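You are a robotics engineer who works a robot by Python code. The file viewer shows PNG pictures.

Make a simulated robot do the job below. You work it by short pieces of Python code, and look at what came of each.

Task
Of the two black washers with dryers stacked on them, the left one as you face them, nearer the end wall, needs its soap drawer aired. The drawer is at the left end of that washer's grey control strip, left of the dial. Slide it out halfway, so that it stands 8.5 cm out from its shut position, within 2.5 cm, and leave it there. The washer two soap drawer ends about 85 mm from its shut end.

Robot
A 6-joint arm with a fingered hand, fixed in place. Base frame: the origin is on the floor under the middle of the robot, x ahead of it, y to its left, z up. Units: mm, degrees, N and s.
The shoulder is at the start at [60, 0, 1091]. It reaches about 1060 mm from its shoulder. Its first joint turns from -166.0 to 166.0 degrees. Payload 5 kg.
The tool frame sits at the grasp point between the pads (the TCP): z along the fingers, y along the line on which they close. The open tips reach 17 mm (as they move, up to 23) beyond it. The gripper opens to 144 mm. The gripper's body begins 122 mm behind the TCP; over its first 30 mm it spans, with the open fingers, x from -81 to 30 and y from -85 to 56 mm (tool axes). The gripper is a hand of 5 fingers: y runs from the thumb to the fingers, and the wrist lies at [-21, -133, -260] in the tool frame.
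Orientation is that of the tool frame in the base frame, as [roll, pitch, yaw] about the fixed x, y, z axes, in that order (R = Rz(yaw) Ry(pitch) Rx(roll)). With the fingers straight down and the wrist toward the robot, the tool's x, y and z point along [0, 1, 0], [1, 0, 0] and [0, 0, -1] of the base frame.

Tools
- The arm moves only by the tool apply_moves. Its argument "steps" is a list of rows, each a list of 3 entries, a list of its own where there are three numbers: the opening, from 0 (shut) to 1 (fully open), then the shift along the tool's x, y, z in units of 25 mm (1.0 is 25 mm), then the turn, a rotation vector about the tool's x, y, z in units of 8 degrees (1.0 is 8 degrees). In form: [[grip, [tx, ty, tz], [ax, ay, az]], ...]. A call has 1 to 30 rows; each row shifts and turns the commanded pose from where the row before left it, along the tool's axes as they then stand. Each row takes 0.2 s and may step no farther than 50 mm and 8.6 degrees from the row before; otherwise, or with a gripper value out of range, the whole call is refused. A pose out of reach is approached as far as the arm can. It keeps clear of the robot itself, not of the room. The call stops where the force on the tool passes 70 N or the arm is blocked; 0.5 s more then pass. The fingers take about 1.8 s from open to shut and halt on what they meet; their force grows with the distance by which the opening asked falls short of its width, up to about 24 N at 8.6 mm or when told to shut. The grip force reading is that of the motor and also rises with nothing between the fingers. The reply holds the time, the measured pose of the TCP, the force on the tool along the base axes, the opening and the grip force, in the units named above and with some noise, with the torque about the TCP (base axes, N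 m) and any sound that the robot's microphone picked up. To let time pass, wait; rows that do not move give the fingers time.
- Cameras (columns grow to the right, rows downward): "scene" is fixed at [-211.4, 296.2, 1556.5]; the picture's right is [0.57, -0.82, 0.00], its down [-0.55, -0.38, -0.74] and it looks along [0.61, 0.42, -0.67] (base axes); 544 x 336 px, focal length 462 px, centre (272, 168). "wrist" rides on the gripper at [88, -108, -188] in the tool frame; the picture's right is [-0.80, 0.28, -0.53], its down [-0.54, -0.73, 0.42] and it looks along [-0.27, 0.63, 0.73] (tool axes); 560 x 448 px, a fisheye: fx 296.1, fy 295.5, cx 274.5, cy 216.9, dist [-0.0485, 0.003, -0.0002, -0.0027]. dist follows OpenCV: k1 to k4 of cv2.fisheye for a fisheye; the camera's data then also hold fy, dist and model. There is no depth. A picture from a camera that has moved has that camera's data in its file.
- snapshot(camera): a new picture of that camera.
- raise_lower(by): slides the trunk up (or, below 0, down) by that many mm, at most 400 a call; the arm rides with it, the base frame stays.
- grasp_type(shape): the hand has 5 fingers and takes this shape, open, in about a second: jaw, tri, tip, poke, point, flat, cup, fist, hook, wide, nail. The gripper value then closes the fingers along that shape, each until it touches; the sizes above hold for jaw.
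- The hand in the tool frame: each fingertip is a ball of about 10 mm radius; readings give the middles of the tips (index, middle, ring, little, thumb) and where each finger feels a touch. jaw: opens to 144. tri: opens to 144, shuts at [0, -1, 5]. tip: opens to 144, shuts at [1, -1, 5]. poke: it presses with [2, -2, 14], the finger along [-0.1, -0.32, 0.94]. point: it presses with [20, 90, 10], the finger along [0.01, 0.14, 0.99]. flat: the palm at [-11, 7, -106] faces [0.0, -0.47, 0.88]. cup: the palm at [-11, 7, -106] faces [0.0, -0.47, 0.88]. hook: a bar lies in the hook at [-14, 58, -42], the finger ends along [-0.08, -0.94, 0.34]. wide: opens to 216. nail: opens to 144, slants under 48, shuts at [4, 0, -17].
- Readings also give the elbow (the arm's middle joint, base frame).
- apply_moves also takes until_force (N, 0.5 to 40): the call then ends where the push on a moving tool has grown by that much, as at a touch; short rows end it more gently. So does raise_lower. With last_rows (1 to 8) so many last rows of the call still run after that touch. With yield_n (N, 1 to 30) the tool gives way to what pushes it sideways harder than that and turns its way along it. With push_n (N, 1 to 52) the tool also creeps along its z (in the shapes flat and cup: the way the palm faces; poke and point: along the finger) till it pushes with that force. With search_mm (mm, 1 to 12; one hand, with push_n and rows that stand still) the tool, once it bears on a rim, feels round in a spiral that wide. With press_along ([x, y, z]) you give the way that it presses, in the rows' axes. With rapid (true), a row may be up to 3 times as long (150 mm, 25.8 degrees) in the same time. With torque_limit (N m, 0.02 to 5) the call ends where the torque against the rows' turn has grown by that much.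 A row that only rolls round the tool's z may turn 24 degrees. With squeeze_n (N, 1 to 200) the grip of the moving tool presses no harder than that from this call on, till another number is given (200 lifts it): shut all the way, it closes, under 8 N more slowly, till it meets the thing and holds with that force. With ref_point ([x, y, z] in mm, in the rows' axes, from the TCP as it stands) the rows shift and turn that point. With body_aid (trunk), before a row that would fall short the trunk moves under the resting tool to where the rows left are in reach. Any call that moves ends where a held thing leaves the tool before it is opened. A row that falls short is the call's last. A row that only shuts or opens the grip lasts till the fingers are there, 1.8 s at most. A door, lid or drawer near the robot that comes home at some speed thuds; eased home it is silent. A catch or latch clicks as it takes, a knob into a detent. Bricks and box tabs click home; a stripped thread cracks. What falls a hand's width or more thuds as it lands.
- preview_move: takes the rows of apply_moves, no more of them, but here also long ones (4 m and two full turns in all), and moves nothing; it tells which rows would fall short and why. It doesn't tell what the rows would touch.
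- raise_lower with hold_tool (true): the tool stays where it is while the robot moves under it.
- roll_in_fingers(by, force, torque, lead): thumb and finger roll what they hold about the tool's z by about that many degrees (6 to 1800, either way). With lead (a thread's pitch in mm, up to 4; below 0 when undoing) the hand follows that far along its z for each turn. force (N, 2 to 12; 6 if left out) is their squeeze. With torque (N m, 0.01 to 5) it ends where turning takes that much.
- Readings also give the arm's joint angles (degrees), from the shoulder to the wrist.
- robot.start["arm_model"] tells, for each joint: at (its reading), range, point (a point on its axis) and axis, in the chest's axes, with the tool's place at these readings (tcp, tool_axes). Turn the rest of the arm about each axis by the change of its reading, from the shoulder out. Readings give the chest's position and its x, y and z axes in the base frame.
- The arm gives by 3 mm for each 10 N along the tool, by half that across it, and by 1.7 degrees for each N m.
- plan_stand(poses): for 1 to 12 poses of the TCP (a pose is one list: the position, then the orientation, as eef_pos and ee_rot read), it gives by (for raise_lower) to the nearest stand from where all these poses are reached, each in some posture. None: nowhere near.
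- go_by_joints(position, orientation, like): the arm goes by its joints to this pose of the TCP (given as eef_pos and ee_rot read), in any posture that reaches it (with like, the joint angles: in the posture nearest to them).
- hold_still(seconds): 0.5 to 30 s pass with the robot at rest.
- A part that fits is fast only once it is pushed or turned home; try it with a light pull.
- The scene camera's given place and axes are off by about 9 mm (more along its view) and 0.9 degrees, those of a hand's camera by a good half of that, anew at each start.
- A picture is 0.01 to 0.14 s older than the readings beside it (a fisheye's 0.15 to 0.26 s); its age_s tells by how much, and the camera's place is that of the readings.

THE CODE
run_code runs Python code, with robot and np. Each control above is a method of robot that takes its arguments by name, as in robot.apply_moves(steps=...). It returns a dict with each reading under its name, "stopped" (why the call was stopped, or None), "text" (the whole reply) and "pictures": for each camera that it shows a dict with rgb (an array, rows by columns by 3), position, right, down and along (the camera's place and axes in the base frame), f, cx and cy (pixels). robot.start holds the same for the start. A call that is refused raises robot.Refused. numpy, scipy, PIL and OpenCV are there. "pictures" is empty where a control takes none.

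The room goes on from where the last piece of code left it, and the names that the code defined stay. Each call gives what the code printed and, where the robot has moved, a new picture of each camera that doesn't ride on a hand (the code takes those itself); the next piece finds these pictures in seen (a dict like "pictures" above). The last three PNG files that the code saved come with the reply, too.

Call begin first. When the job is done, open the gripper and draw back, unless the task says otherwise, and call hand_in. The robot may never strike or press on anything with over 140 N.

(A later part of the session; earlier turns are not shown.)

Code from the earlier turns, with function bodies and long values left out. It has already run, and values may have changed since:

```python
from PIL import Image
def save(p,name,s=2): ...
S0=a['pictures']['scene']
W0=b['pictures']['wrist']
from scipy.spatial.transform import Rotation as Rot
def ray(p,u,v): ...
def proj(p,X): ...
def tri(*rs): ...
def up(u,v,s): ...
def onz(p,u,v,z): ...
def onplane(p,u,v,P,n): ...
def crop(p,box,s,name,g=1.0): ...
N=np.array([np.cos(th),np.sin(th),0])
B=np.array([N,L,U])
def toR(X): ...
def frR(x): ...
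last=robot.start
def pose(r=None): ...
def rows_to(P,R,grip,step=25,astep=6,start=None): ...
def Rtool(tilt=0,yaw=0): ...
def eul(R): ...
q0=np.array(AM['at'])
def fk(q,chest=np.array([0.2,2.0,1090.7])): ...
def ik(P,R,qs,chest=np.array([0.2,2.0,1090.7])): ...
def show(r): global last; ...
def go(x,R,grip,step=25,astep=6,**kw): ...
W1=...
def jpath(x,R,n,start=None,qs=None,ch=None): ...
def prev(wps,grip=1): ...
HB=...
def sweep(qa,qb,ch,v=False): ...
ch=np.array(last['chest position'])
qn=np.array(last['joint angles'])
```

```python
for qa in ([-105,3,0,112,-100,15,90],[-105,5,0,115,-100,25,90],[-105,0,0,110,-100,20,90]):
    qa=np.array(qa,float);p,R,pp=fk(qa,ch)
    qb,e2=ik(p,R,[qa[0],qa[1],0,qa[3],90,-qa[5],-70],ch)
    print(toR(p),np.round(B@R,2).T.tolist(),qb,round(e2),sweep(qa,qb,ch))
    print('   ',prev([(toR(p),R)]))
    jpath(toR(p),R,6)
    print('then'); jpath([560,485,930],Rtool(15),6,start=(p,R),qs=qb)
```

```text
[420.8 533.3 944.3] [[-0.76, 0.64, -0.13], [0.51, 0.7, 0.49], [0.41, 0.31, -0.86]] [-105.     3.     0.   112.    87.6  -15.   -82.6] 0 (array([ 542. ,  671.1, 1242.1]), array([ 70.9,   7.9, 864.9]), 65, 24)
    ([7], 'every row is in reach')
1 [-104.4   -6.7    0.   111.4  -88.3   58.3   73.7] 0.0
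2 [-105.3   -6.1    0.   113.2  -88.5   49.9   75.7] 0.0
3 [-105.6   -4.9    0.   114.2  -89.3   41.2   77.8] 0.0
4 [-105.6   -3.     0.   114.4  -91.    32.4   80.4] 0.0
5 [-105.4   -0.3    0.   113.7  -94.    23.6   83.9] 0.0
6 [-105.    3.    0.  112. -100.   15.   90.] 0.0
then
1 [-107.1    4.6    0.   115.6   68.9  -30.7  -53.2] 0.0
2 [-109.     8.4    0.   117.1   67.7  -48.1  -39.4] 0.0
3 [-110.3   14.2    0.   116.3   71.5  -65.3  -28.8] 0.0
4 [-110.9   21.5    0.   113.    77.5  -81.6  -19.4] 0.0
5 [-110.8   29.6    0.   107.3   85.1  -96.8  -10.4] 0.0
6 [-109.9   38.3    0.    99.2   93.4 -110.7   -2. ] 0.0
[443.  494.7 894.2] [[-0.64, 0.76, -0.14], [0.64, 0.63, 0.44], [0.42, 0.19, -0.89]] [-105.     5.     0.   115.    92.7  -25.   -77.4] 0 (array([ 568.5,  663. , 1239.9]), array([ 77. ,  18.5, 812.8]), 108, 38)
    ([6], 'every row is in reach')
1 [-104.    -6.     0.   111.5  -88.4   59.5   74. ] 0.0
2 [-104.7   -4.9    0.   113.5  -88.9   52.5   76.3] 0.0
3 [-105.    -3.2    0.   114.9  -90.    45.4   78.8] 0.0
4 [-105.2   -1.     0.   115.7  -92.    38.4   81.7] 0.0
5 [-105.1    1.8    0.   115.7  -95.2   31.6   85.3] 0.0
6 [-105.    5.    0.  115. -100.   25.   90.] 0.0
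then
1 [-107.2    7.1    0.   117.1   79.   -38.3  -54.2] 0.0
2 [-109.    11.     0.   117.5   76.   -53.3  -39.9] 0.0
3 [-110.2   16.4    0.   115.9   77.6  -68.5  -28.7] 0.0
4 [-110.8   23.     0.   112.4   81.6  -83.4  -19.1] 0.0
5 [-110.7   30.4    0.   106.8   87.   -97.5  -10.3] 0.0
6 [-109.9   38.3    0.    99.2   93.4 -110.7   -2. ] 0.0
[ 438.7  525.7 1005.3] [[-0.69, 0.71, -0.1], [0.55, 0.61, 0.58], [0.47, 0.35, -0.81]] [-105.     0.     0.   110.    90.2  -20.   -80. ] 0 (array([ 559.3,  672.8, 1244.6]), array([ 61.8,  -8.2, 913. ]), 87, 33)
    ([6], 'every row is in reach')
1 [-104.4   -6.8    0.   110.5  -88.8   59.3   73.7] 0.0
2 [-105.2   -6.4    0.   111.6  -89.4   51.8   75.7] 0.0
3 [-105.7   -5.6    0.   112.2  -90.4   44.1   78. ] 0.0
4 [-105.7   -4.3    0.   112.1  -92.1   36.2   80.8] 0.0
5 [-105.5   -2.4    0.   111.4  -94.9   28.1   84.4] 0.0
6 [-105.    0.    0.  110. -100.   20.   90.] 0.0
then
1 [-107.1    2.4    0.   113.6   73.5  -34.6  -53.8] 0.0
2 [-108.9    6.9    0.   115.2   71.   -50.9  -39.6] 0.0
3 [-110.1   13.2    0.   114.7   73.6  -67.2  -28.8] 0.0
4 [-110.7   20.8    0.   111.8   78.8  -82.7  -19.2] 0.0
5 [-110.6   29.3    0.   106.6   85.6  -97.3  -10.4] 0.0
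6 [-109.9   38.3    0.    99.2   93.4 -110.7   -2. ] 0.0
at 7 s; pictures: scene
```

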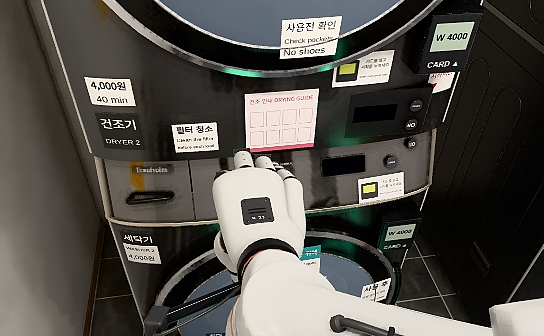

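```python
print('wall',[toR(onz(W1,*up(u,v,2),0)) for u,v in [(10,645),(90,545),(135,495)]])
qa=np.array([-105,3,0,112,-100,15,90.]);pF,RF,_=fk(qa,ch)
r=go(toR(pF),RF,1,step=20,astep=5)
W2=robot.snapshot(camera='wrist')['pictures']['wrist'];save(W2,'w.png',2)
```

```text
wall [array([779.5, 853.5,   0. ]), array([1148.6,  856.2,    0. ]), array([1381.7,  860.4,    0. ])]
stopped None | t 10.2 | room [419.5 533.4 942.6] | F [-0.3 -0.1 -0.3] | w 143.7 ff 0.0 | q [-105.2, 2.7, 0.0, 112.5, -101.4, 15.1, 91.6]
   axes(room) x [-0.76, 0.64, -0.13] y [0.51, 0.7, 0.49] z [0.41, 0.31, -0.86]
at 10 s; pictures: scene, w.png
```

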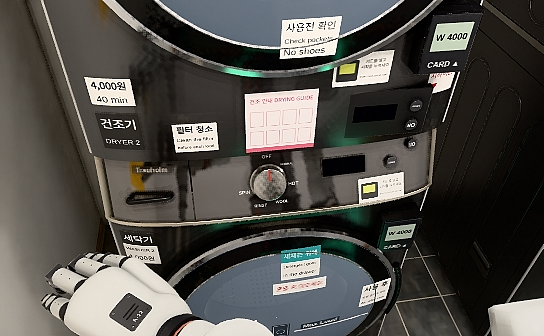

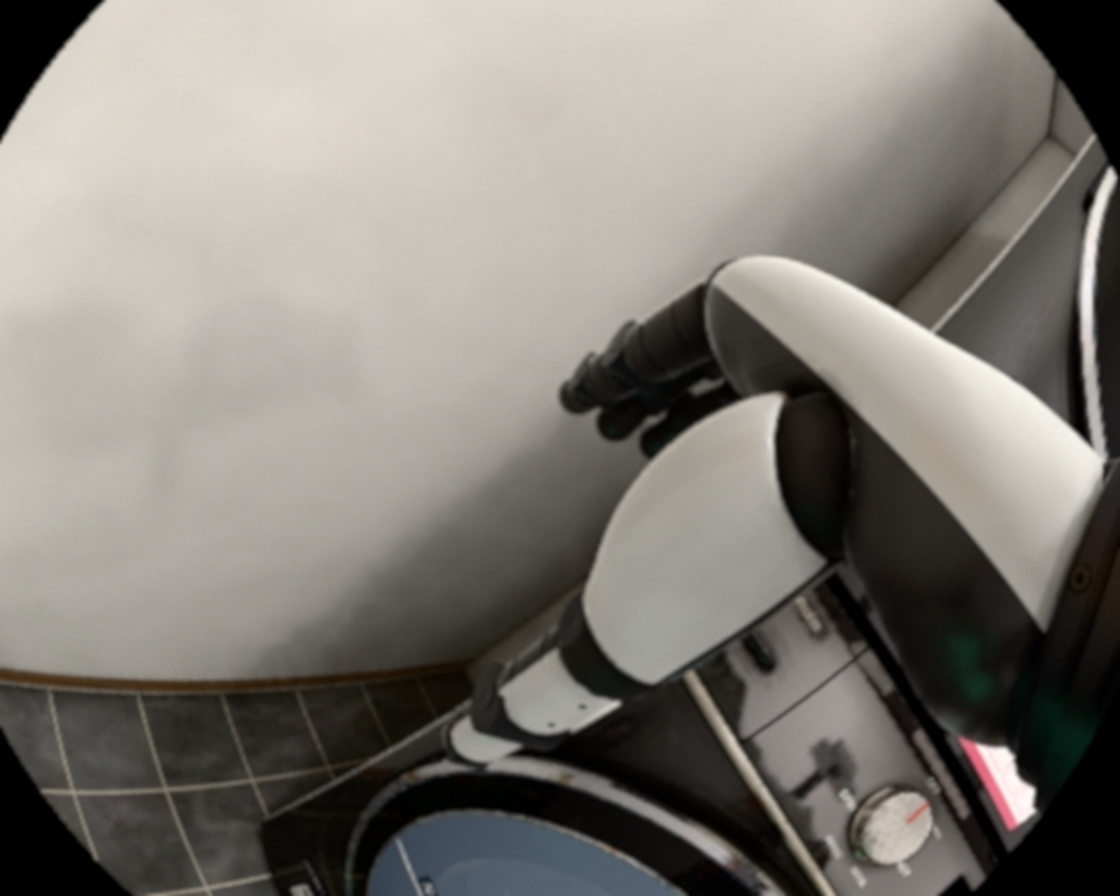

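```python
qn=np.array(last['joint angles']);p,R=pose()
qb,e2=ik(p,R,[qn[0],qn[1],0,qn[3],90,-qn[5],-70],np.array(last['chest position']));print(qb,e2)
r=robot.go_by_joints(position=p.tolist(),orientation=eul(R),like=qb.tolist());show(r);print(r['text'])
for tilt in (0,10,20,30):
    R=Rtool(tilt)
    print(tilt,prev([([560,485,930],R),([705,485,930],R),([520,485,930],R)]))
```

```text
[-105.1    3.     0.   112.2   86.8  -15.   -81.5] 7.133281008038217e-13
stopped None | t 16.2 | room [420.9 534.6 943.2] | F [0.5 0.4 1.2] | w 143.7 ff 0.1 | q [-105.0, 2.7, 0.0, 112.3, 87.0, -14.7, -81.9]
   axes(room) x [-0.76, 0.64, -0.13] y [0.51, 0.71, 0.49] z [0.41, 0.31, -0.86]
clock: 16.2
eef_pos: [-74.5, 676.3, 943.2]
ee_rot: [150.2, 7.4, -175.6]
force: [0.1, 0.6, 1.2]
wrist_torque: [0.01, 0.03, -0.02]
width: 143.7
finger_force: 0.1
shape: jaw
fingertips: [[8.6, 81.5, 5.0], [-15.9, 81.6, 5.9], [-39.5, 83.3, -0.6], [-61.6, 80.4, -27.4], [-0.5, -83.0, 3.2]]
joint angles: [-105.0, 2.7, 0.0, 112.3, 87.0, -14.7, -81.9]
elbow: [46.1, 52.5, 1241.1]
trunk travel left (down, up): [-300.0, 290.0]
chest position: [-0.9, 2.2, 889.9]
chest axes: [[1.0, 0.0, 0.0007], [0.0, 1.0, -0.0018], [-0.0007, 0.0018, 1.0]]
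0 ([10, 14, 19], "would fall short: row 1, 2, 3, 4, 5, 6, 7, 8, 9, 10, 18, 19 (row 1: the arm would meet the robot's body; short by 9.0 mm and 5.0 degrees; another post")
10 ([9, 13, 18], "would fall short: row 1, 2, 3, 4, 5, 6, 7, 8, 9, 18 (row 1: the arm would meet the robot's body; short by 10.0 mm and 5.0 degrees; the last pose is in")
20 ([8, 12, 17], "would fall short: row 1, 2, 3, 4, 5, 6, 7, 8, 17 (row 1: the arm would meet the robot's body; short by 13.0 mm and 5.0 degrees; the last pose is in re")
30 ([8, 12, 17], "would fall short: row 1, 2, 3, 4, 5, 6, 7, 8, 17 (row 1: the arm would meet the robot's body; short by 12.0 mm and 4.0 degrees; the last pose is in re")
at 16 s; pictures: scene
```

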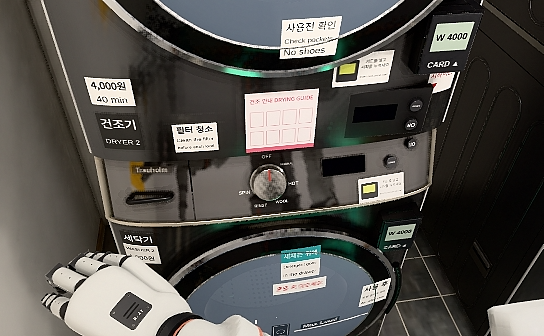

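```python
def jline(qb,n,qa=None):
    qa=np.array(last['joint angles']) if qa is None else qa
    ch=np.array(last['chest position']);out=[]
    for i in range(1,n+1):
        p,R,_=fk(qa+(np.array(qb)-qa)*i/n,ch);out.append((toR(p),R))
    return out
ch=np.array(last['chest position'])
for tilt in (5,15):
  for yaw in (0,10):
    R=Rtool(tilt,yaw)
    qb,e=ik(frR([600,440,930]),R,[-105,38,0,99,90,-105,0],ch)
    print(tilt,yaw,qb,sweep(np.array(last['joint angles']),qb,ch))
    wp=jline(qb,6)
    print('   ',prev(wp+[([620,485,930],R),([705,485,930],R),([600,485,930],R),([570,485,930],R),([540,485,930],R)]))
```

```text
5 0 [-102.6   42.2    0.   101.4   89.5 -123.1   12. ] (array([ 675. ,  633. , 1241.7]), array([ 69.7,   7.4, 809.5]), 40, 37)
    ([3, 5, 7, 9, 11, 13, 15, 17, 20, 21, 22], "would fall short: row 5, 6, 7, 8, 9, 10, 11, 12, 13, 14, 15, 16, 17, 18, 19, 20, 21, 22 (row 5: the arm would meet the robot's body; short by 21.0 mm ")
5 10 [ -99.    38.6    0.   108.5   77.2 -119.2   17.8] (array([ 681.7,  633. , 1241.7]), array([ 69.7,   7.4, 808.8]), 42, 39)
    ([3, 5, 7, 9, 11, 13, 15, 17, 20, 21, 22], "would fall short: row 22 (row 22: the arm would meet the robot's body; short by 14.0 mm and 0.0 degrees; the last pose is in reach with the trunk move")
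15 0 [-103.9   35.6    0.   103.9   87.4 -107.7    0.4] (array([ 668.6,  633. , 1241.7]), array([ 69.7,   7.4, 814.3]), 38, 34)
    ([2, 4, 6, 8, 10, 12, 14, 16, 19, 20, 21], "would fall short: row 4, 5, 6, 7, 8, 9, 10, 11, 12, 13, 14, 15, 16, 17, 18, 19, 20, 21 (row 4: the arm would meet the robot's body; short by 6.0 mm an")
15 10 [-100.2   31.4    0.   111.5   73.6 -102.1    6. ] (array([ 675.4,  633. , 1241.7]), array([ 69.7,   7.4, 813. ]), 40, 36)
    ([2, 4, 6, 8, 10, 12, 14, 16, 19, 20, 21], "would fall short: row 20, 21 (row 20: the arm would meet the robot's body; short by 22.0 mm and 0.0 degrees; the last pose is in reach with the trunk ")
at 16 s; pictures: scene
```

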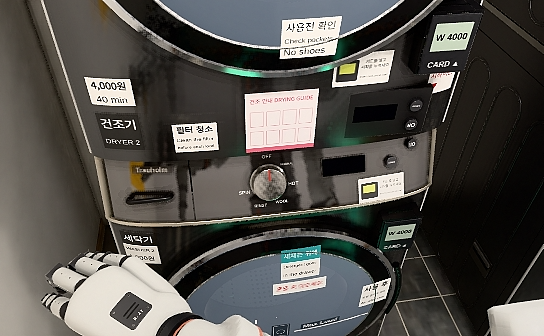

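```python
R=Rtool(5,10)
qb,e=ik(frR([545,400,940]),R,[-105,38,0,99,90,-105,0],ch)
print(qb,e,sweep(np.array(last['joint angles']),qb,ch))
wp=jline(qb,8)
m,t=prev(wp);print(m,t)
if 'every row' in t:
    rows=[];st=pose()
    for x,Rr in wp:
        rows+=rows_to(frR(x),Rr,1,step=25,astep=5,start=st);st=(frR(x),Rr)
    print(len(rows))
    r=robot.apply_moves(steps=rows);show(r)
    W3=robot.snapshot(camera='wrist')['pictures']['wrist'];save(W3,'w.png',2)
```

```text
[-101.8   31.     0.   121.    84.3 -126.6   24.2] 1.3469386961927592e-12 (array([ 650.6,  633. , 1241.7]), array([ 69.7,   7.4, 802.6]), 60, 57)
[2, 4, 6, 8, 10, 12, 14, 16] would fall short: row 7, 8, 9, 10, 11, 12, 13, 14, 15, 16 (row 7: the arm would meet the robot's body; short by 9.0 mm and 3.0 degrees; another postur
at 16 s; pictures: scene
```

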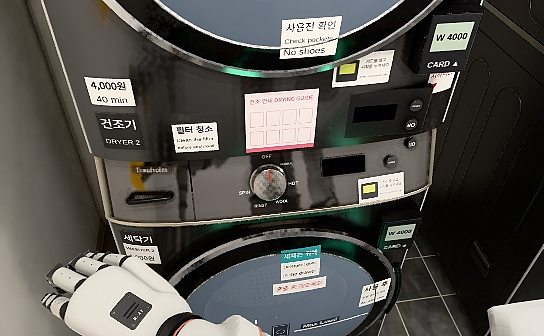

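```python
qn=np.array(last['joint angles'])
for x,tilt,yaw in [([560,440,930],5,15),([570,460,930],5,12),([550,420,930],5,20)]:
    R=Rtool(tilt,yaw)
    qb,e=ik(frR(x),R,[-105,38,0,99,90,-105,0],ch)
    qm=qn+(qb-qn)*0.3;qm[0]=-101.5
    wp=jline(qm,3)+jline(qb,5,qm)
    print(x,qb,sweep(qn,qm,ch)[0],sweep(qm,qb,ch)[0],prev(wp))
```

```text
[560, 440, 930] [-100.7   34.9    0.   115.8   76.5 -122.1   23.1] [ 656.4  633.  1241.7] [ 673.2  513.2 1227.4] ([2, 4, 6, 8, 10, 12, 14, 16], 'every row is in reach')
[570, 460, 930] [-102.3   37.9    0.   109.8   79.  -120.5   18.5] [ 660.9  633.  1241.7] [ 678.1  523.8 1225.6] ([2, 4, 6, 8, 10, 12, 14, 16], 'every row is in reach')
[550, 420, 930] [ -97.7   31.7    0.   122.2   71.  -123.4   28.8] [ 651.5  633.  1241.7] [ 670.   507.1 1229.3] ([2, 4, 6, 8, 10, 12, 14, 16], 'every row is in reach')
at 16 s; pictures: scene
```

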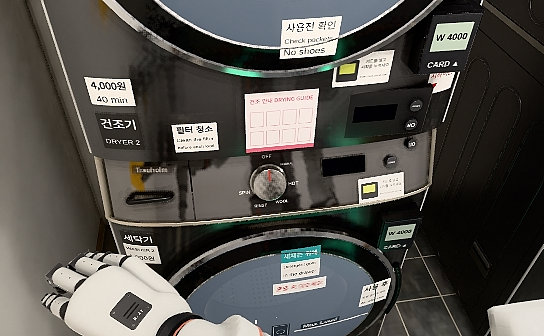

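```python
def cart_check(wps):
    p0,R0=pose();q=np.array(last['joint angles']);ch=np.array(last['chest position']);mx=-1e9;out=[]
    for x,R in wps:
        rv=Rot.from_matrix(R0.T@R).as_rotvec()
        for i in range(1,6):
            p=p0+(frR(x)-p0)*i/5;Rr=R0@Rot.from_rotvec(rv*i/5).as_matrix()
            q,e=ik(p,Rr,q,ch); mx=max(mx,((p+HB@Rr.T)@N).max())
        out.append(q.round(0).tolist());p0,R0=frR(x),R
    return round(mx),out
wps=[([480,480,950],Rtool(45,40)),([510,440,945],Rtool(25,28)),([550,430,935],Rtool(5,17))]
print(cart_check(wps));m,t=prev(wps,0.4);print(m,t)
def run(wps,grip,step=25,astep=5,**kw):
    rows=[];st=pose()
    for x,Rr in wps:
        rows+=rows_to(frR(x),Rr,grip,step=step,astep=astep,start=st);st=(frR(x),Rr)
    r=robot.apply_moves(steps=rows,**kw);show(r);return r
if 'every row' in t:
    r=run(wps,0.4)
    W3=robot.snapshot(camera='wrist')['pictures']['wrist'];save(W3,'w.png',2)
```

```text
(600, [[-98.0, 1.0, 0.0, 124.0, 37.0, -35.0, -14.0], [-100.0, 11.0, 0.0, 130.0, 53.0, -80.0, 4.0], [-100.0, 32.0, 0.0, 120.0, 75.0, -123.0, 25.0]])
[3, 6, 9] every row is in reach
stopped None | t 19.5 | room [548.2 428.9 934.2] | F [0.4 0.3 0.8] | w 57.7 ff 0.0 | q [-100.2, 32.1, 0.0, 120.0, 75.2, -123.2, 25.6]
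   axes(room) x [-0.29, 0.96, -0.0] y [0.08, 0.03, 1.0] z [0.95, 0.29, -0.09]
at 20 s; pictures: scene, w.png
```

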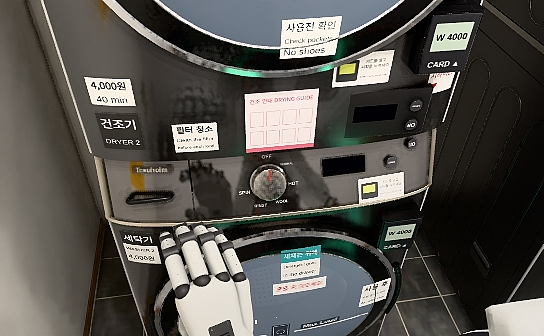

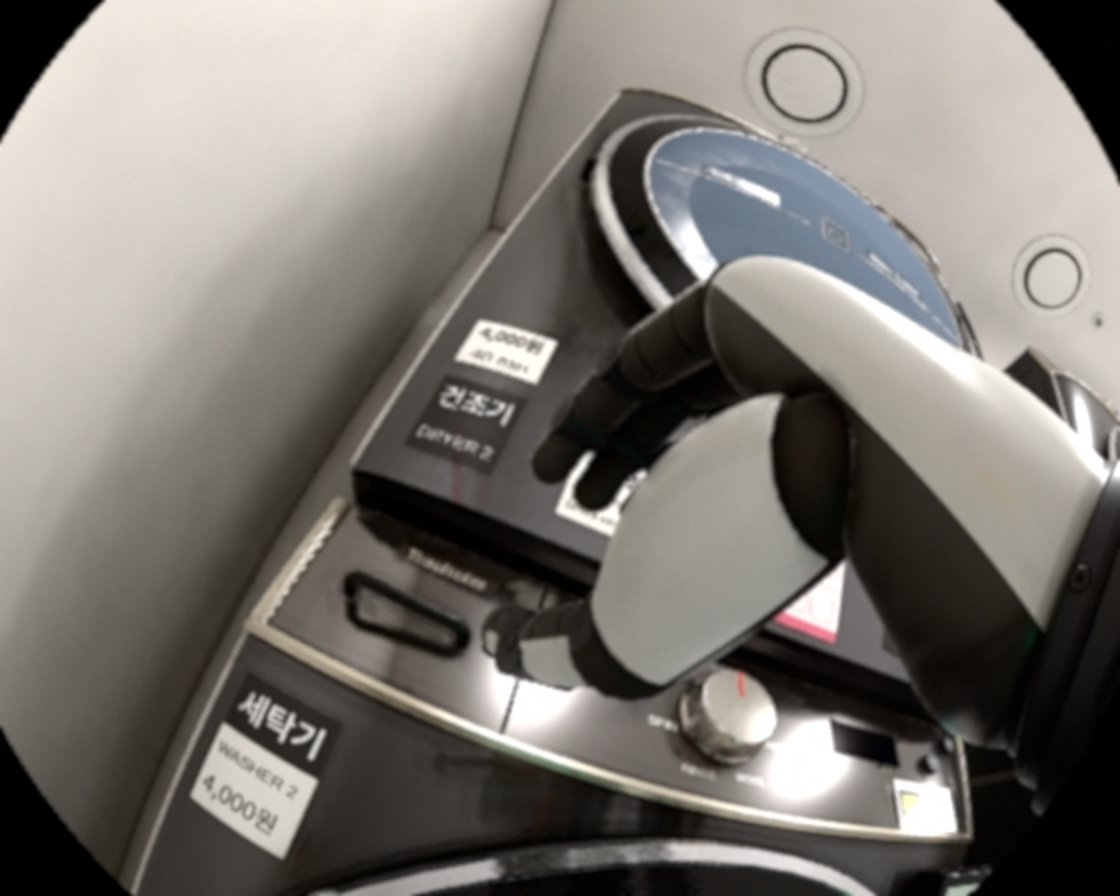

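```python
crop(W3,(140,250,290,370),8,'c3.png',0.6)
wps=[([600,490,940],Rtool(10,12))]
m,t=prev(wps,0.4);print(t)
if 'every row' in t:
    r=run(wps,0.4,step=15); robot.hold_still(seconds=0.5)
    W4=robot.snapshot(camera='wrist')['pictures']['wrist'];save(W4,'w.png',2)
    for X in ([700,522,928],[697,443,930]): print(proj(W4,frR(X)))
    c=proj(W4,frR([700,483,929])).astype(int); box4=(c[0]-75,c[1]-60,c[0]+75,c[1]+60);print(box4);crop(W4,box4,8,'c4.png',0.6)
```

```text
every row is in reach
stopped None | t 21.8 | room [600.4 489.4 940.5] | F [-0.9  0.5 -0.9] | w 57.7 ff 0.1 | q [-102.0, 37.5, 0.0, 103.4, 73.5, -106.6, 7.2]
   axes(room) x [-0.21, 0.98, 0.0] y [0.17, 0.03, 0.99] z [0.96, 0.21, -0.17]
[214.7 294.8]
[280.5 323.7]
(np.int64(172), np.int64(249), np.int64(322), np.int64(369))
at 22 s; pictures: scene, c3.png, w.png, c4.png
```

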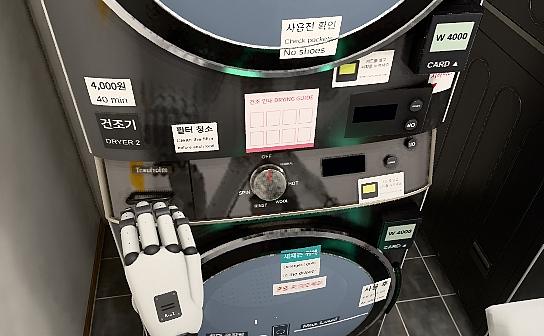

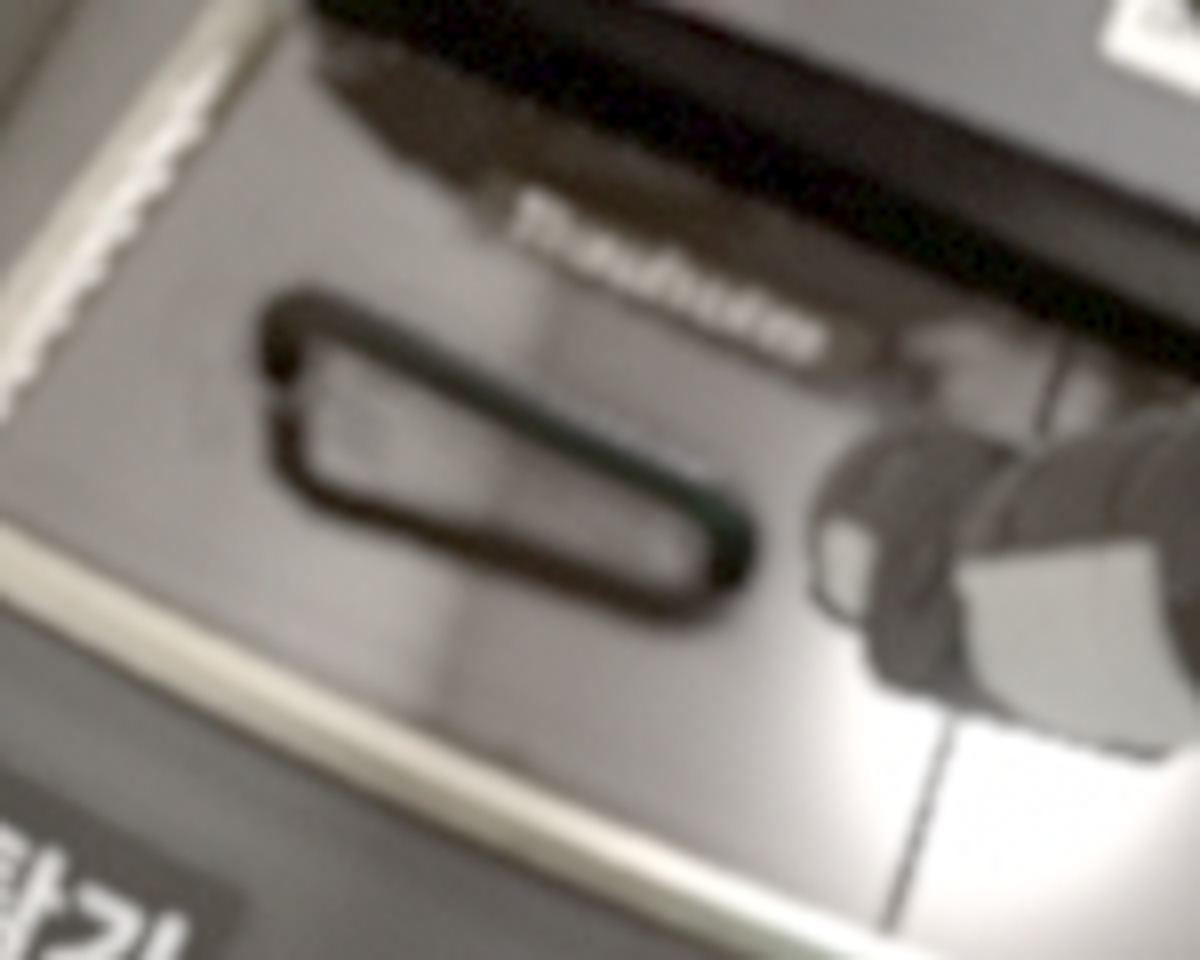

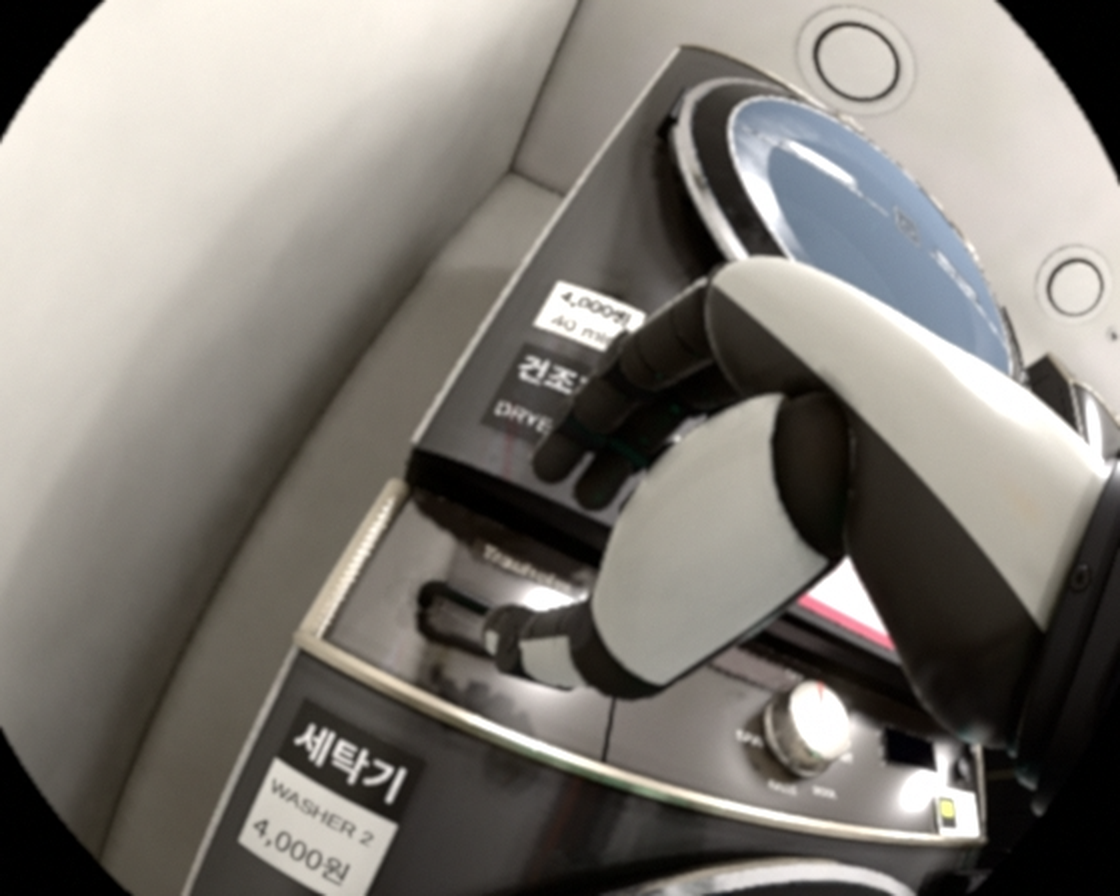

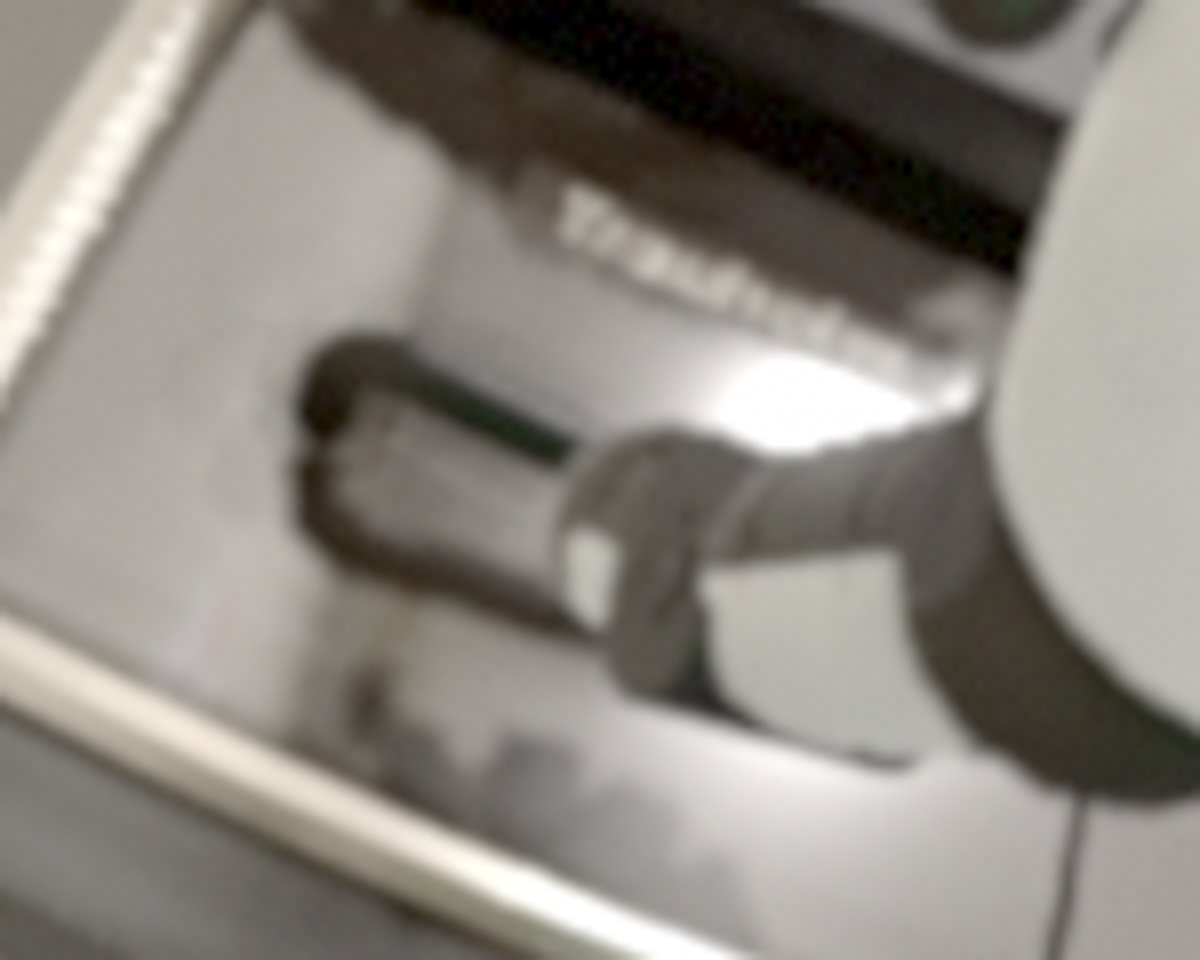

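```python
def cp(u,v,box,s): 
    a,b=up(u,v,s); return a+box[0],b+box[1]
b3=(140,250);bs=(85,140)
F={'barL':dict(W3=cp(297,320,b3,8),W4=cp(347,370,box4,8),W1=up(250,361,2),S0=cp(442,615,bs,10)),
'barR':dict(W3=cp(725,530,b3,8),W1=up(328,414,2),W2=up(767,663,2),S0=cp(858,568,bs,10)),
'footL':dict(W3=cp(283,392,b3,8),W4=cp(322,445,box4,8),S0=cp(470,565,bs,10)),
'mirL':dict(W3=cp(305,485,b3,8),W4=cp(335,535,box4,8),S0=cp(495,535,bs,10)),
'T':dict(W3=cp(530,210,b3,8),W4=cp(575,205,box4,8),W1=up(311,318,2),S0=cp(525,290,bs,10)),
'm':dict(W3=cp(805,345,b3,8),W4=cp(890,355,box4,8),W1=up(364,354,2),S0=cp(810,305,bs,10)),
'seamB':dict(W3=up(503,731,2),W4=up(605,761,2),W1=up(338,502,2),W2=up(747,739,2),S0=cp(1105,795,bs,10)),
'lab TL':dict(W3=up(222,725,2),W4=up(275,758,2),W1=up(172,451,2),S0=up(368,729,3)),
'lab BR':dict(W3=up(283,857,2),W1=up(206,547,2),S0=up(483,791,3)),
'4000TL':dict(W3=up(479,320,2),W4=up(560,280,2),W1=up(421,52,2),S0=up(252,231,3)),
'dial':dict(W3=up(738,709,2),W4=up(820,719,2),W1=up(550,539,2),W0=up(72,437,2),W2=up(897,827,2),S0=up(808,555,3))}
V=dict(W0=W0,W1=W1,W2=W2,W3=W3,W4=W4,S0=S0)
for k,o in F.items():
    X,e=tri(*[ray(V[n],*uv) for n,uv in o.items() if n!='S0']);X2,e2=tri(*[ray(V[n],*uv) for n,uv in o.items()])
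    print(k,toR(X),np.round(e,1),'| all',toR(X2),np.round(e2,1))
print(last['fingertips'])
p,R=pose()
for t in last['fingertips']: print(proj(W4,p+R@np.array(t))*2, proj(seen['scene'],p+R@np.array(t)))
```

```text
barL [700.3 520.  928.7] [1.5 1.8 0.8] | all [700.1 520.4 928.7] [1.7 1.5 1.2 1.1]
barR [699.1 446.  927.4] [2.5 1.9 4.2] | all [700.1 445.6 927.3] [2.4 1.3 4.6 1.3]
footL [721.1 519.3 921.2] [0.8 0.8] | all [720.6 519.1 921.1] [0.8 0.9 0.3]
mirL [736.8 511.2 911.6] [0.4 0.4] | all [737.2 513.  912. ] [1.8 1.9 3.6]
T [730.1 498.4 973.4] [1.9 2.2 0.7] | all [734.3 498.7 974.3] [1.9 1.6 3.2 2.1]
m [729.  445.4 973.1] [2.5 1.  1.6] | all [727.1 445.7 972.7] [2.8 1.  1.5 1.1]
seamB [682.3 401.7 878.4] [2.9 2.1 1.6 3.7] | all [680.2 402.4 878.6] [3.5 2.2 1.2 3.7 1.8]
lab TL [709.3 556.4 800.7] [1.1 0.9 0.4] | all [710.3 557.7 800.6] [2.  0.5 1.2 3.2]
lab BR [689.3 486.3 744.2] [0.8 0.8] | all [687.9 487.9 744.9] [2.5 1.1 3.5]
4000TL [ 717.5  539.1 1183.3] [1.2 1.6 0.6] | all [ 720.1  539.3 1185. ] [1.  1.7 1.9 1.4]
dial [694.1 248.5 943.7] [2.  3.  1.1 3.3 5.2] | all [691.2 250.7 943. ] [2.5 2.9 1.5 6.6 3.9 7. ]
[[8.5, 39.3, 5.3], [-14.9, 39.1, 4.7], [-38.6, 40.7, 0.6], [-59.5, 42.2, -17.4], [0.0, -40.3, 3.9]]
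[550.8 477.7] [132.7 216.9]
[593.3 504.9] [146.8 213.3]
[639.3 525. ] [161.  210.1]
[699.1 531.6] [175.2 212. ]
[509.9 652.8] [147.7 251.1]
at 22 s; pictures: none, as the robot has not moved
```

```python
X,e=tri(ray(W3,*cp(675,598,b3,8)),ray(S0,*cp(850,535,bs,10)));print('mirR',toR(X),e)
for tilt in (15,20,24):
    for yaw in (0,5,10,15):
        R=Rtool(tilt,yaw)
        print(tilt,yaw,prev([([640,495,945],R),([703,495,928],R),([612,495,928],R),([590,495,935],R),([570,490,940],R)],0.3))
for sh in ('tri','tip'):
    r=robot.grasp_type(shape=sh);show(r);print(r['fingertips'])
    r=robot.apply_moves(steps=[[0.22,[0,0,0],[0,0,0]]]*2);show(r);print(r['fingertips'])
    w=robot.snapshot(camera='wrist')['pictures']['wrist'];save(w,f'w_{sh}.png',2)
```

```text
mirR [718.6 446.5 918.8] [0.37433478537229475, 0.3743347853724868]
15 0 ([2, 4, 7, 8, 9], "would fall short: row 8, 9 (row 8: the arm would meet the robot's body; short by 4.0 mm and 0.0 degrees; the last pose is in reach with the trunk move")
15 5 ([2, 4, 7, 8, 9], "would fall short: row 8, 9 (row 8: the arm would meet the robot's body; short by 10.0 mm and 0.0 degrees; the last pose is in reach with the trunk mov")
15 10 ([1, 3, 6, 7, 8], "would fall short: row 7, 8 (row 7: the arm would meet the robot's body; short by 7.0 mm and 0.0 degrees; the last pose is in reach with the trunk move")
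15 15 ([1, 3, 6, 7, 8], "would fall short: row 8 (row 8: the arm would meet the robot's body; short by 4.0 mm and 0.0 degrees; the last pose is in reach with the trunk moved b")
20 0 ([2, 4, 7, 8, 9], "would fall short: row 8, 9 (row 8: the arm would meet the robot's body; short by 22.0 mm and 0.0 degrees; the last pose is in reach with the trunk mov")
20 5 ([2, 4, 7, 8, 9], "would fall short: row 8, 9 (row 8: the arm would meet the robot's body; short by 22.0 mm and 0.0 degrees; the last pose is in reach with the trunk mov")
20 10 ([2, 4, 7, 8, 9], "would fall short: row 8, 9 (row 8: the arm would meet the robot's body; short by 12.0 mm and 0.0 degrees; the last pose is in reach with the trunk mov")
20 15 ([2, 4, 7, 8, 9], "would fall short: row 9 (row 9: the arm would meet the robot's body; short by 8.0 mm and 0.0 degrees; the last pose is in reach with the trunk moved b")
24 0 ([3, 5, 8, 9, 10], "would fall short: row 8, 9, 10 (row 8: the arm would meet the robot's body; short by 12.0 mm and 0.0 degrees; the last pose is in reach with the trunk")
24 5 ([2, 4, 7, 8, 9], "would fall short: row 7, 8, 9 (row 7: the arm would meet the robot's body; short by 11.0 mm and 0.0 degrees; the last pose is in reach with the trunk ")
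24 10 ([2, 4, 7, 8, 9], "would fall short: row 8, 9 (row 8: the arm would meet the robot's body; short by 14.0 mm and 0.0 degrees; the last pose is in reach with the trunk mov")
24 15 ([2, 4, 7, 8, 9], "would fall short: row 9 (row 9: the arm would meet the robot's body; short by 9.0 mm and 0.0 degrees; the last pose is in reach with the trunk moved b")
stopped None | t 23.2 | room [601.2 489.4 941. ] | F [-0.3  0.6  0.2] | w 137.5 ff 0.0 | q [-102.0, 37.4, 0.0, 103.5, 73.5, -106.7, 7.3]
   axes(room) x [-0.21, 0.98, 0.0] y [0.17, 0.03, 0.99] z [0.96, 0.2, -0.17]
[[12.0, 78.8, 5.8], [-12.3, 81.4, 5.8], [-36.2, -11.5, -74.1], [-51.9, -12.5, -82.4], [-0.7, -81.9, 2.9]]
stopped None | t 26.5 | room [600.9 488.4 940.6] | F [0.1 0.4 0.7] | w 31.0 ff 0.0 | q [-102.0, 37.2, 0.0, 103.5, 73.4, -106.5, 7.1]
   axes(room) x [-0.21, 0.98, 0.0] y [0.17, 0.03, 0.99] z [0.96, 0.2, -0.17]
[[12.5, 26.4, 5.1], [-11.0, 26.3, 6.5], [-34.0, -10.3, -78.2], [-51.9, -12.1, -87.7], [0.4, -27.2, 3.4]]
stopped None | t 27.4 | room [600.8 488.4 940.5] | F [ 0.  -0.4 -0.6] | w 133.6 ff 0.0 | q [-102.0, 37.3, 0.0, 103.5, 73.4, -106.5, 7.2]
   axes(room) x [-0.21, 0.98, 0.0] y [0.17, 0.03, 0.99] z [0.96, 0.21, -0.17]
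[[2.2, 75.8, 6.3], [-12.4, -6.5, -64.0], [-34.0, -10.3, -78.2], [-51.9, -12.1, -87.7], [1.1, -82.7, 2.0]]
stopped None | t 30.1 | room [600.9 488.4 940.4] | F [-0.3  0.3 -0.7] | w 32.6 ff 0.0 | q [-102.0, 37.3, 0.0, 103.5, 73.4, -106.5, 7.1]
   axes(room) x [-0.21, 0.98, 0.0] y [0.17, 0.03, 0.99] z [0.96, 0.2, -0.17]
[[-0.3, 25.0, 5.8], [-12.0, -6.1, -66.9], [-35.1, -9.3, -78.5], [-51.7, -11.7, -88.4], [-0.6, -27.4, 4.2]]
at 30 s; pictures: scene, w_tri.png, w_tip.png
```

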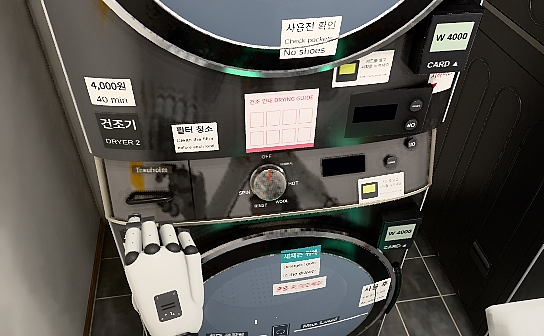

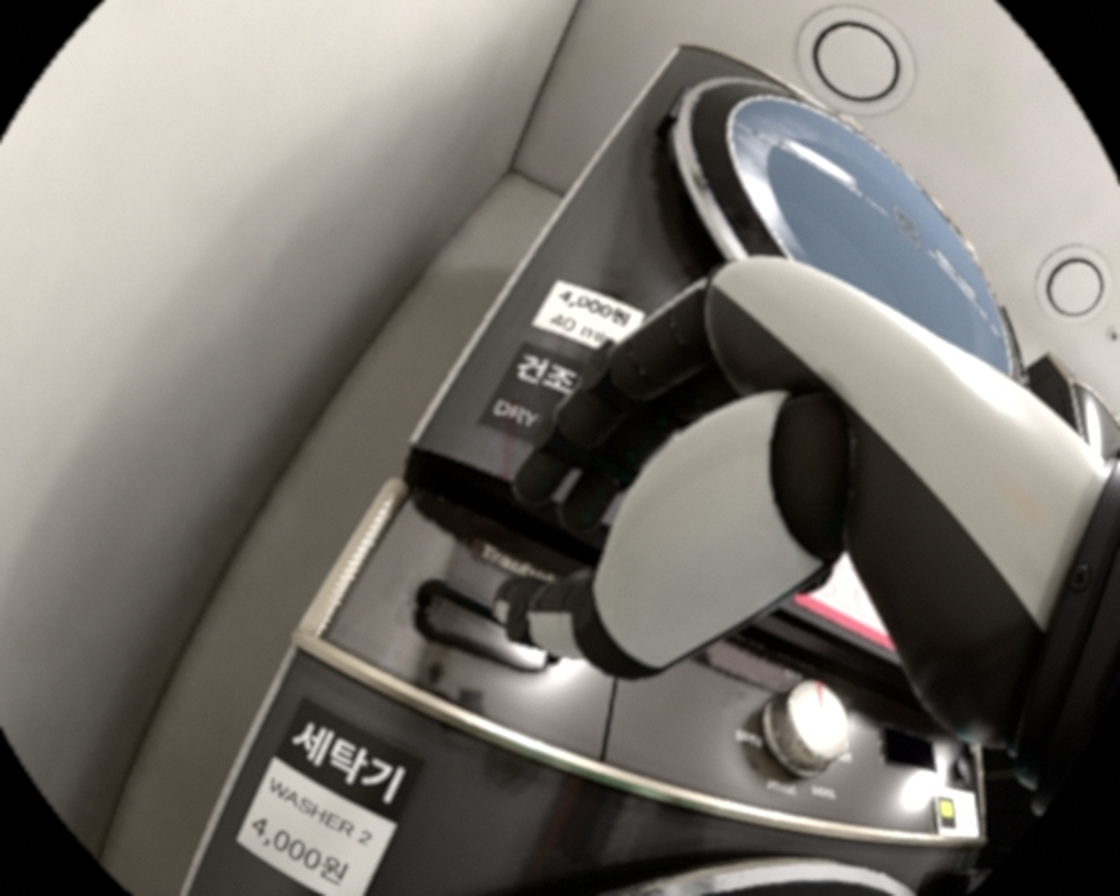

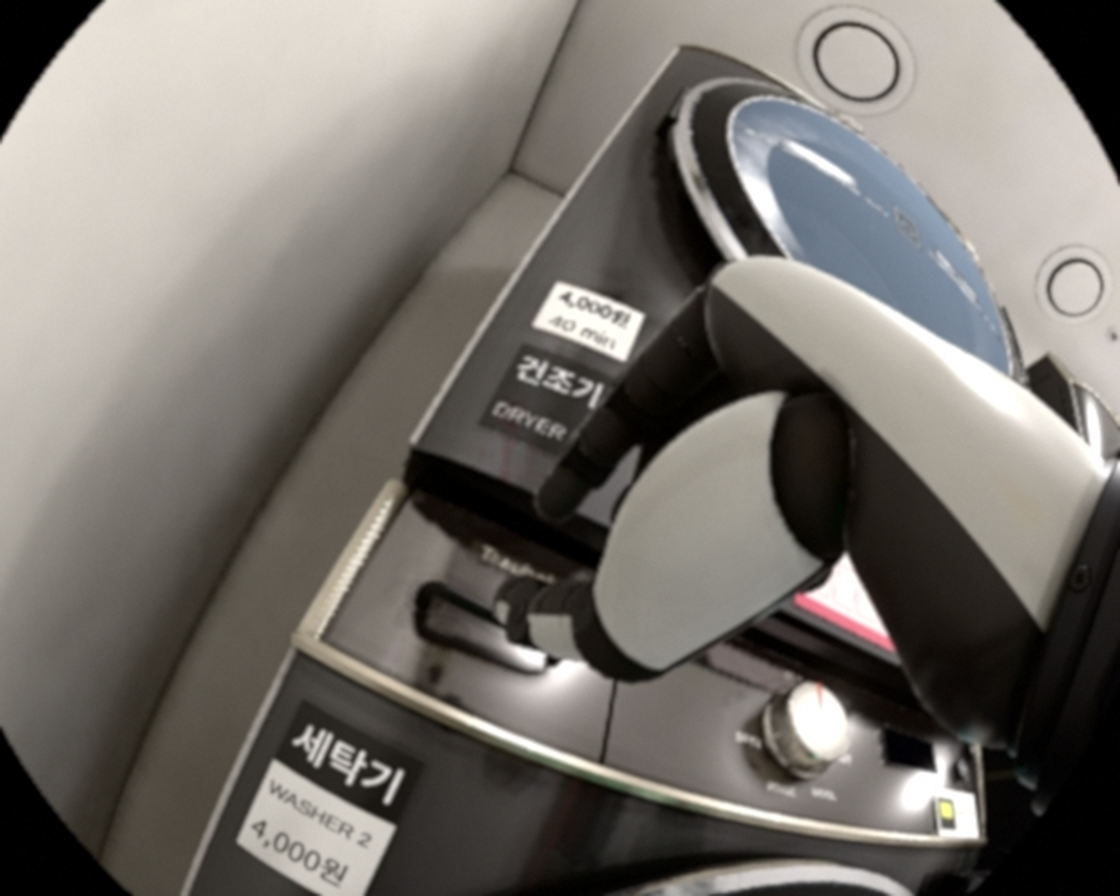

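```python
r=robot.raise_lower(by=100,hold_tool=True);show(r);print(r['chest position'])
for tilt in (18,22):
    for yaw in (0,5,10,15):
        R=Rtool(tilt,yaw)
        print(tilt,yaw,prev([([640,500,945],R),([703,500,928],R),([612,500,928],R),([590,500,935],R),([570,495,940],R),([550,495,940],R)],0.22))
```

```text
stopped None | t 32.0 | room [599.8 488.8 941.1] | F [ 0.2 -0.5  0.5] | w 32.5 ff 0.1 | q [-102.0, 49.3, 0.0, 100.3, 78.6, -116.4, 17.9]
   axes(room) x [-0.2, 0.98, 0.0] y [0.17, 0.03, 0.99] z [0.96, 0.2, -0.17]
[-0.9, 2.3, 987.7]
18 0 ([2, 4, 7, 8, 9, 10], 'every row is in reach')
18 5 ([2, 4, 7, 8, 9, 10], 'every row is in reach')
18 10 ([2, 4, 7, 8, 9, 10], 'every row is in reach')
18 15 ([2, 4, 7, 8, 9, 10], 'every row is in reach')
22 0 ([3, 5, 8, 9, 10, 11], 'every row is in reach')
22 5 ([2, 4, 7, 8, 9, 10], "would fall short: row 10 (row 10: the arm would meet the robot's body; short by 8.0 mm and 0.0 degrees; the last pose is in reach with the trunk moved")
22 10 ([2, 4, 7, 8, 9, 10], "would fall short: row 10 (row 10: the arm would meet the robot's body; short by 16.0 mm and 0.0 degrees; the last pose is in reach with the trunk move")
22 15 ([2, 4, 7, 8, 9, 10], "would fall short: row 10 (row 10: the arm would meet the robot's body; short by 13.0 mm and 0.0 degrees; the last pose is in reach with the trunk move")
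at 32 s; pictures: scene
```

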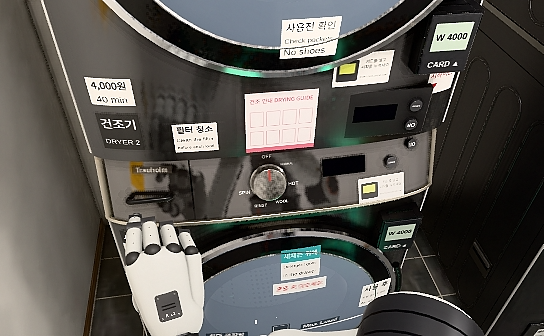

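```python
RG_=Rtool(22,0); zt=B@RG_[:,2]; yt=B@RG_[:,1]
bar=np.array([700,498,928.])
r=run([(bar-60*zt,RG_)],0.22,step=12,astep=3)
r=run([(bar-35*zt,RG_)],0.22,step=6,until_force=5)
r=robot.hold_still(seconds=0.5);show(r)
W5=robot.snapshot(camera='wrist')['pictures']['wrist'];S5=robot.snapshot(camera='scene')['pictures']['scene']
from PIL import ImageDraw
def cropm(p,c,hw,s,name,marks=(),g=0.6):
    c=np.round(c).astype(int);box=(int(c[0]-hw[0]),int(c[1]-hw[1]),int(c[0]+hw[0]),int(c[1]+hw[1]))
    im=np.asarray(p['rgb']).astype(float)/255
    im=Image.fromarray((im**g*255).astype(np.uint8)).crop(box); im=im.resize((im.width*s,im.height*s),Image.BICUBIC)
    d=ImageDraw.Draw(im)
    for X,col in marks:
        u,v=(proj(p,X)-box[:2]+.5)*s; d.ellipse([u-4,v-4,u+4,v+4],fill=col)
    im.save(name);return box
def marks():
    p,R=pose()
    return [(frR([700,520,928.5]),'red'),(frR([700,446,927.5]),'red'),(frR(bar),'yellow'),(p,'cyan')]+[(p+R@np.array(last['fingertips'][i]),'lime') for i in (0,4)]
box5=cropm(W5,proj(W5,frR(bar)),(75,60),8,'c5.png',marks());print(box5)
boxs5=cropm(S5,proj(S5,frR(bar)),(60,50),9,'s5.png',marks());print(boxs5)
```

```text
stopped None | t 33.6 | room [644.9 498.4 949.8] | F [ 0.4 -0.1 -0.7] | w 32.5 ff 0.2 | q [-103.6, 48.4, 0.0, 87.6, 86.8, -97.4, -7.4]
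   axes(room) x [0.01, 1.0, -0.0] y [0.37, -0.0, 0.93] z [0.93, -0.01, -0.37]
stopped None | t 35.1 | room [666.7 497.4 941.1] | F [-0.4  0.3  0.3] | w 32.5 ff 0.0 | q [-101.6, 50.2, 0.0, 85.4, 84.0, -94.7, -8.0]
   axes(room) x [-0.01, 1.0, -0.0] y [0.38, 0.0, 0.92] z [0.92, 0.01, -0.38]
stopped None | t 35.6 | room [666.7 497.5 941.4] | F [ 0.6  0.4 -0.1] | w 32.5 ff 0.0 | q [-101.6, 50.2, 0.0, 85.5, 84.0, -94.7, -8.0]
   axes(room) x [-0.01, 1.0, -0.0] y [0.38, 0.0, 0.93] z [0.93, 0.01, -0.38]
(177, 231, 327, 351)
(82, 150, 202, 250)
at 36 s; pictures: scene, c5.png, s5.png
```

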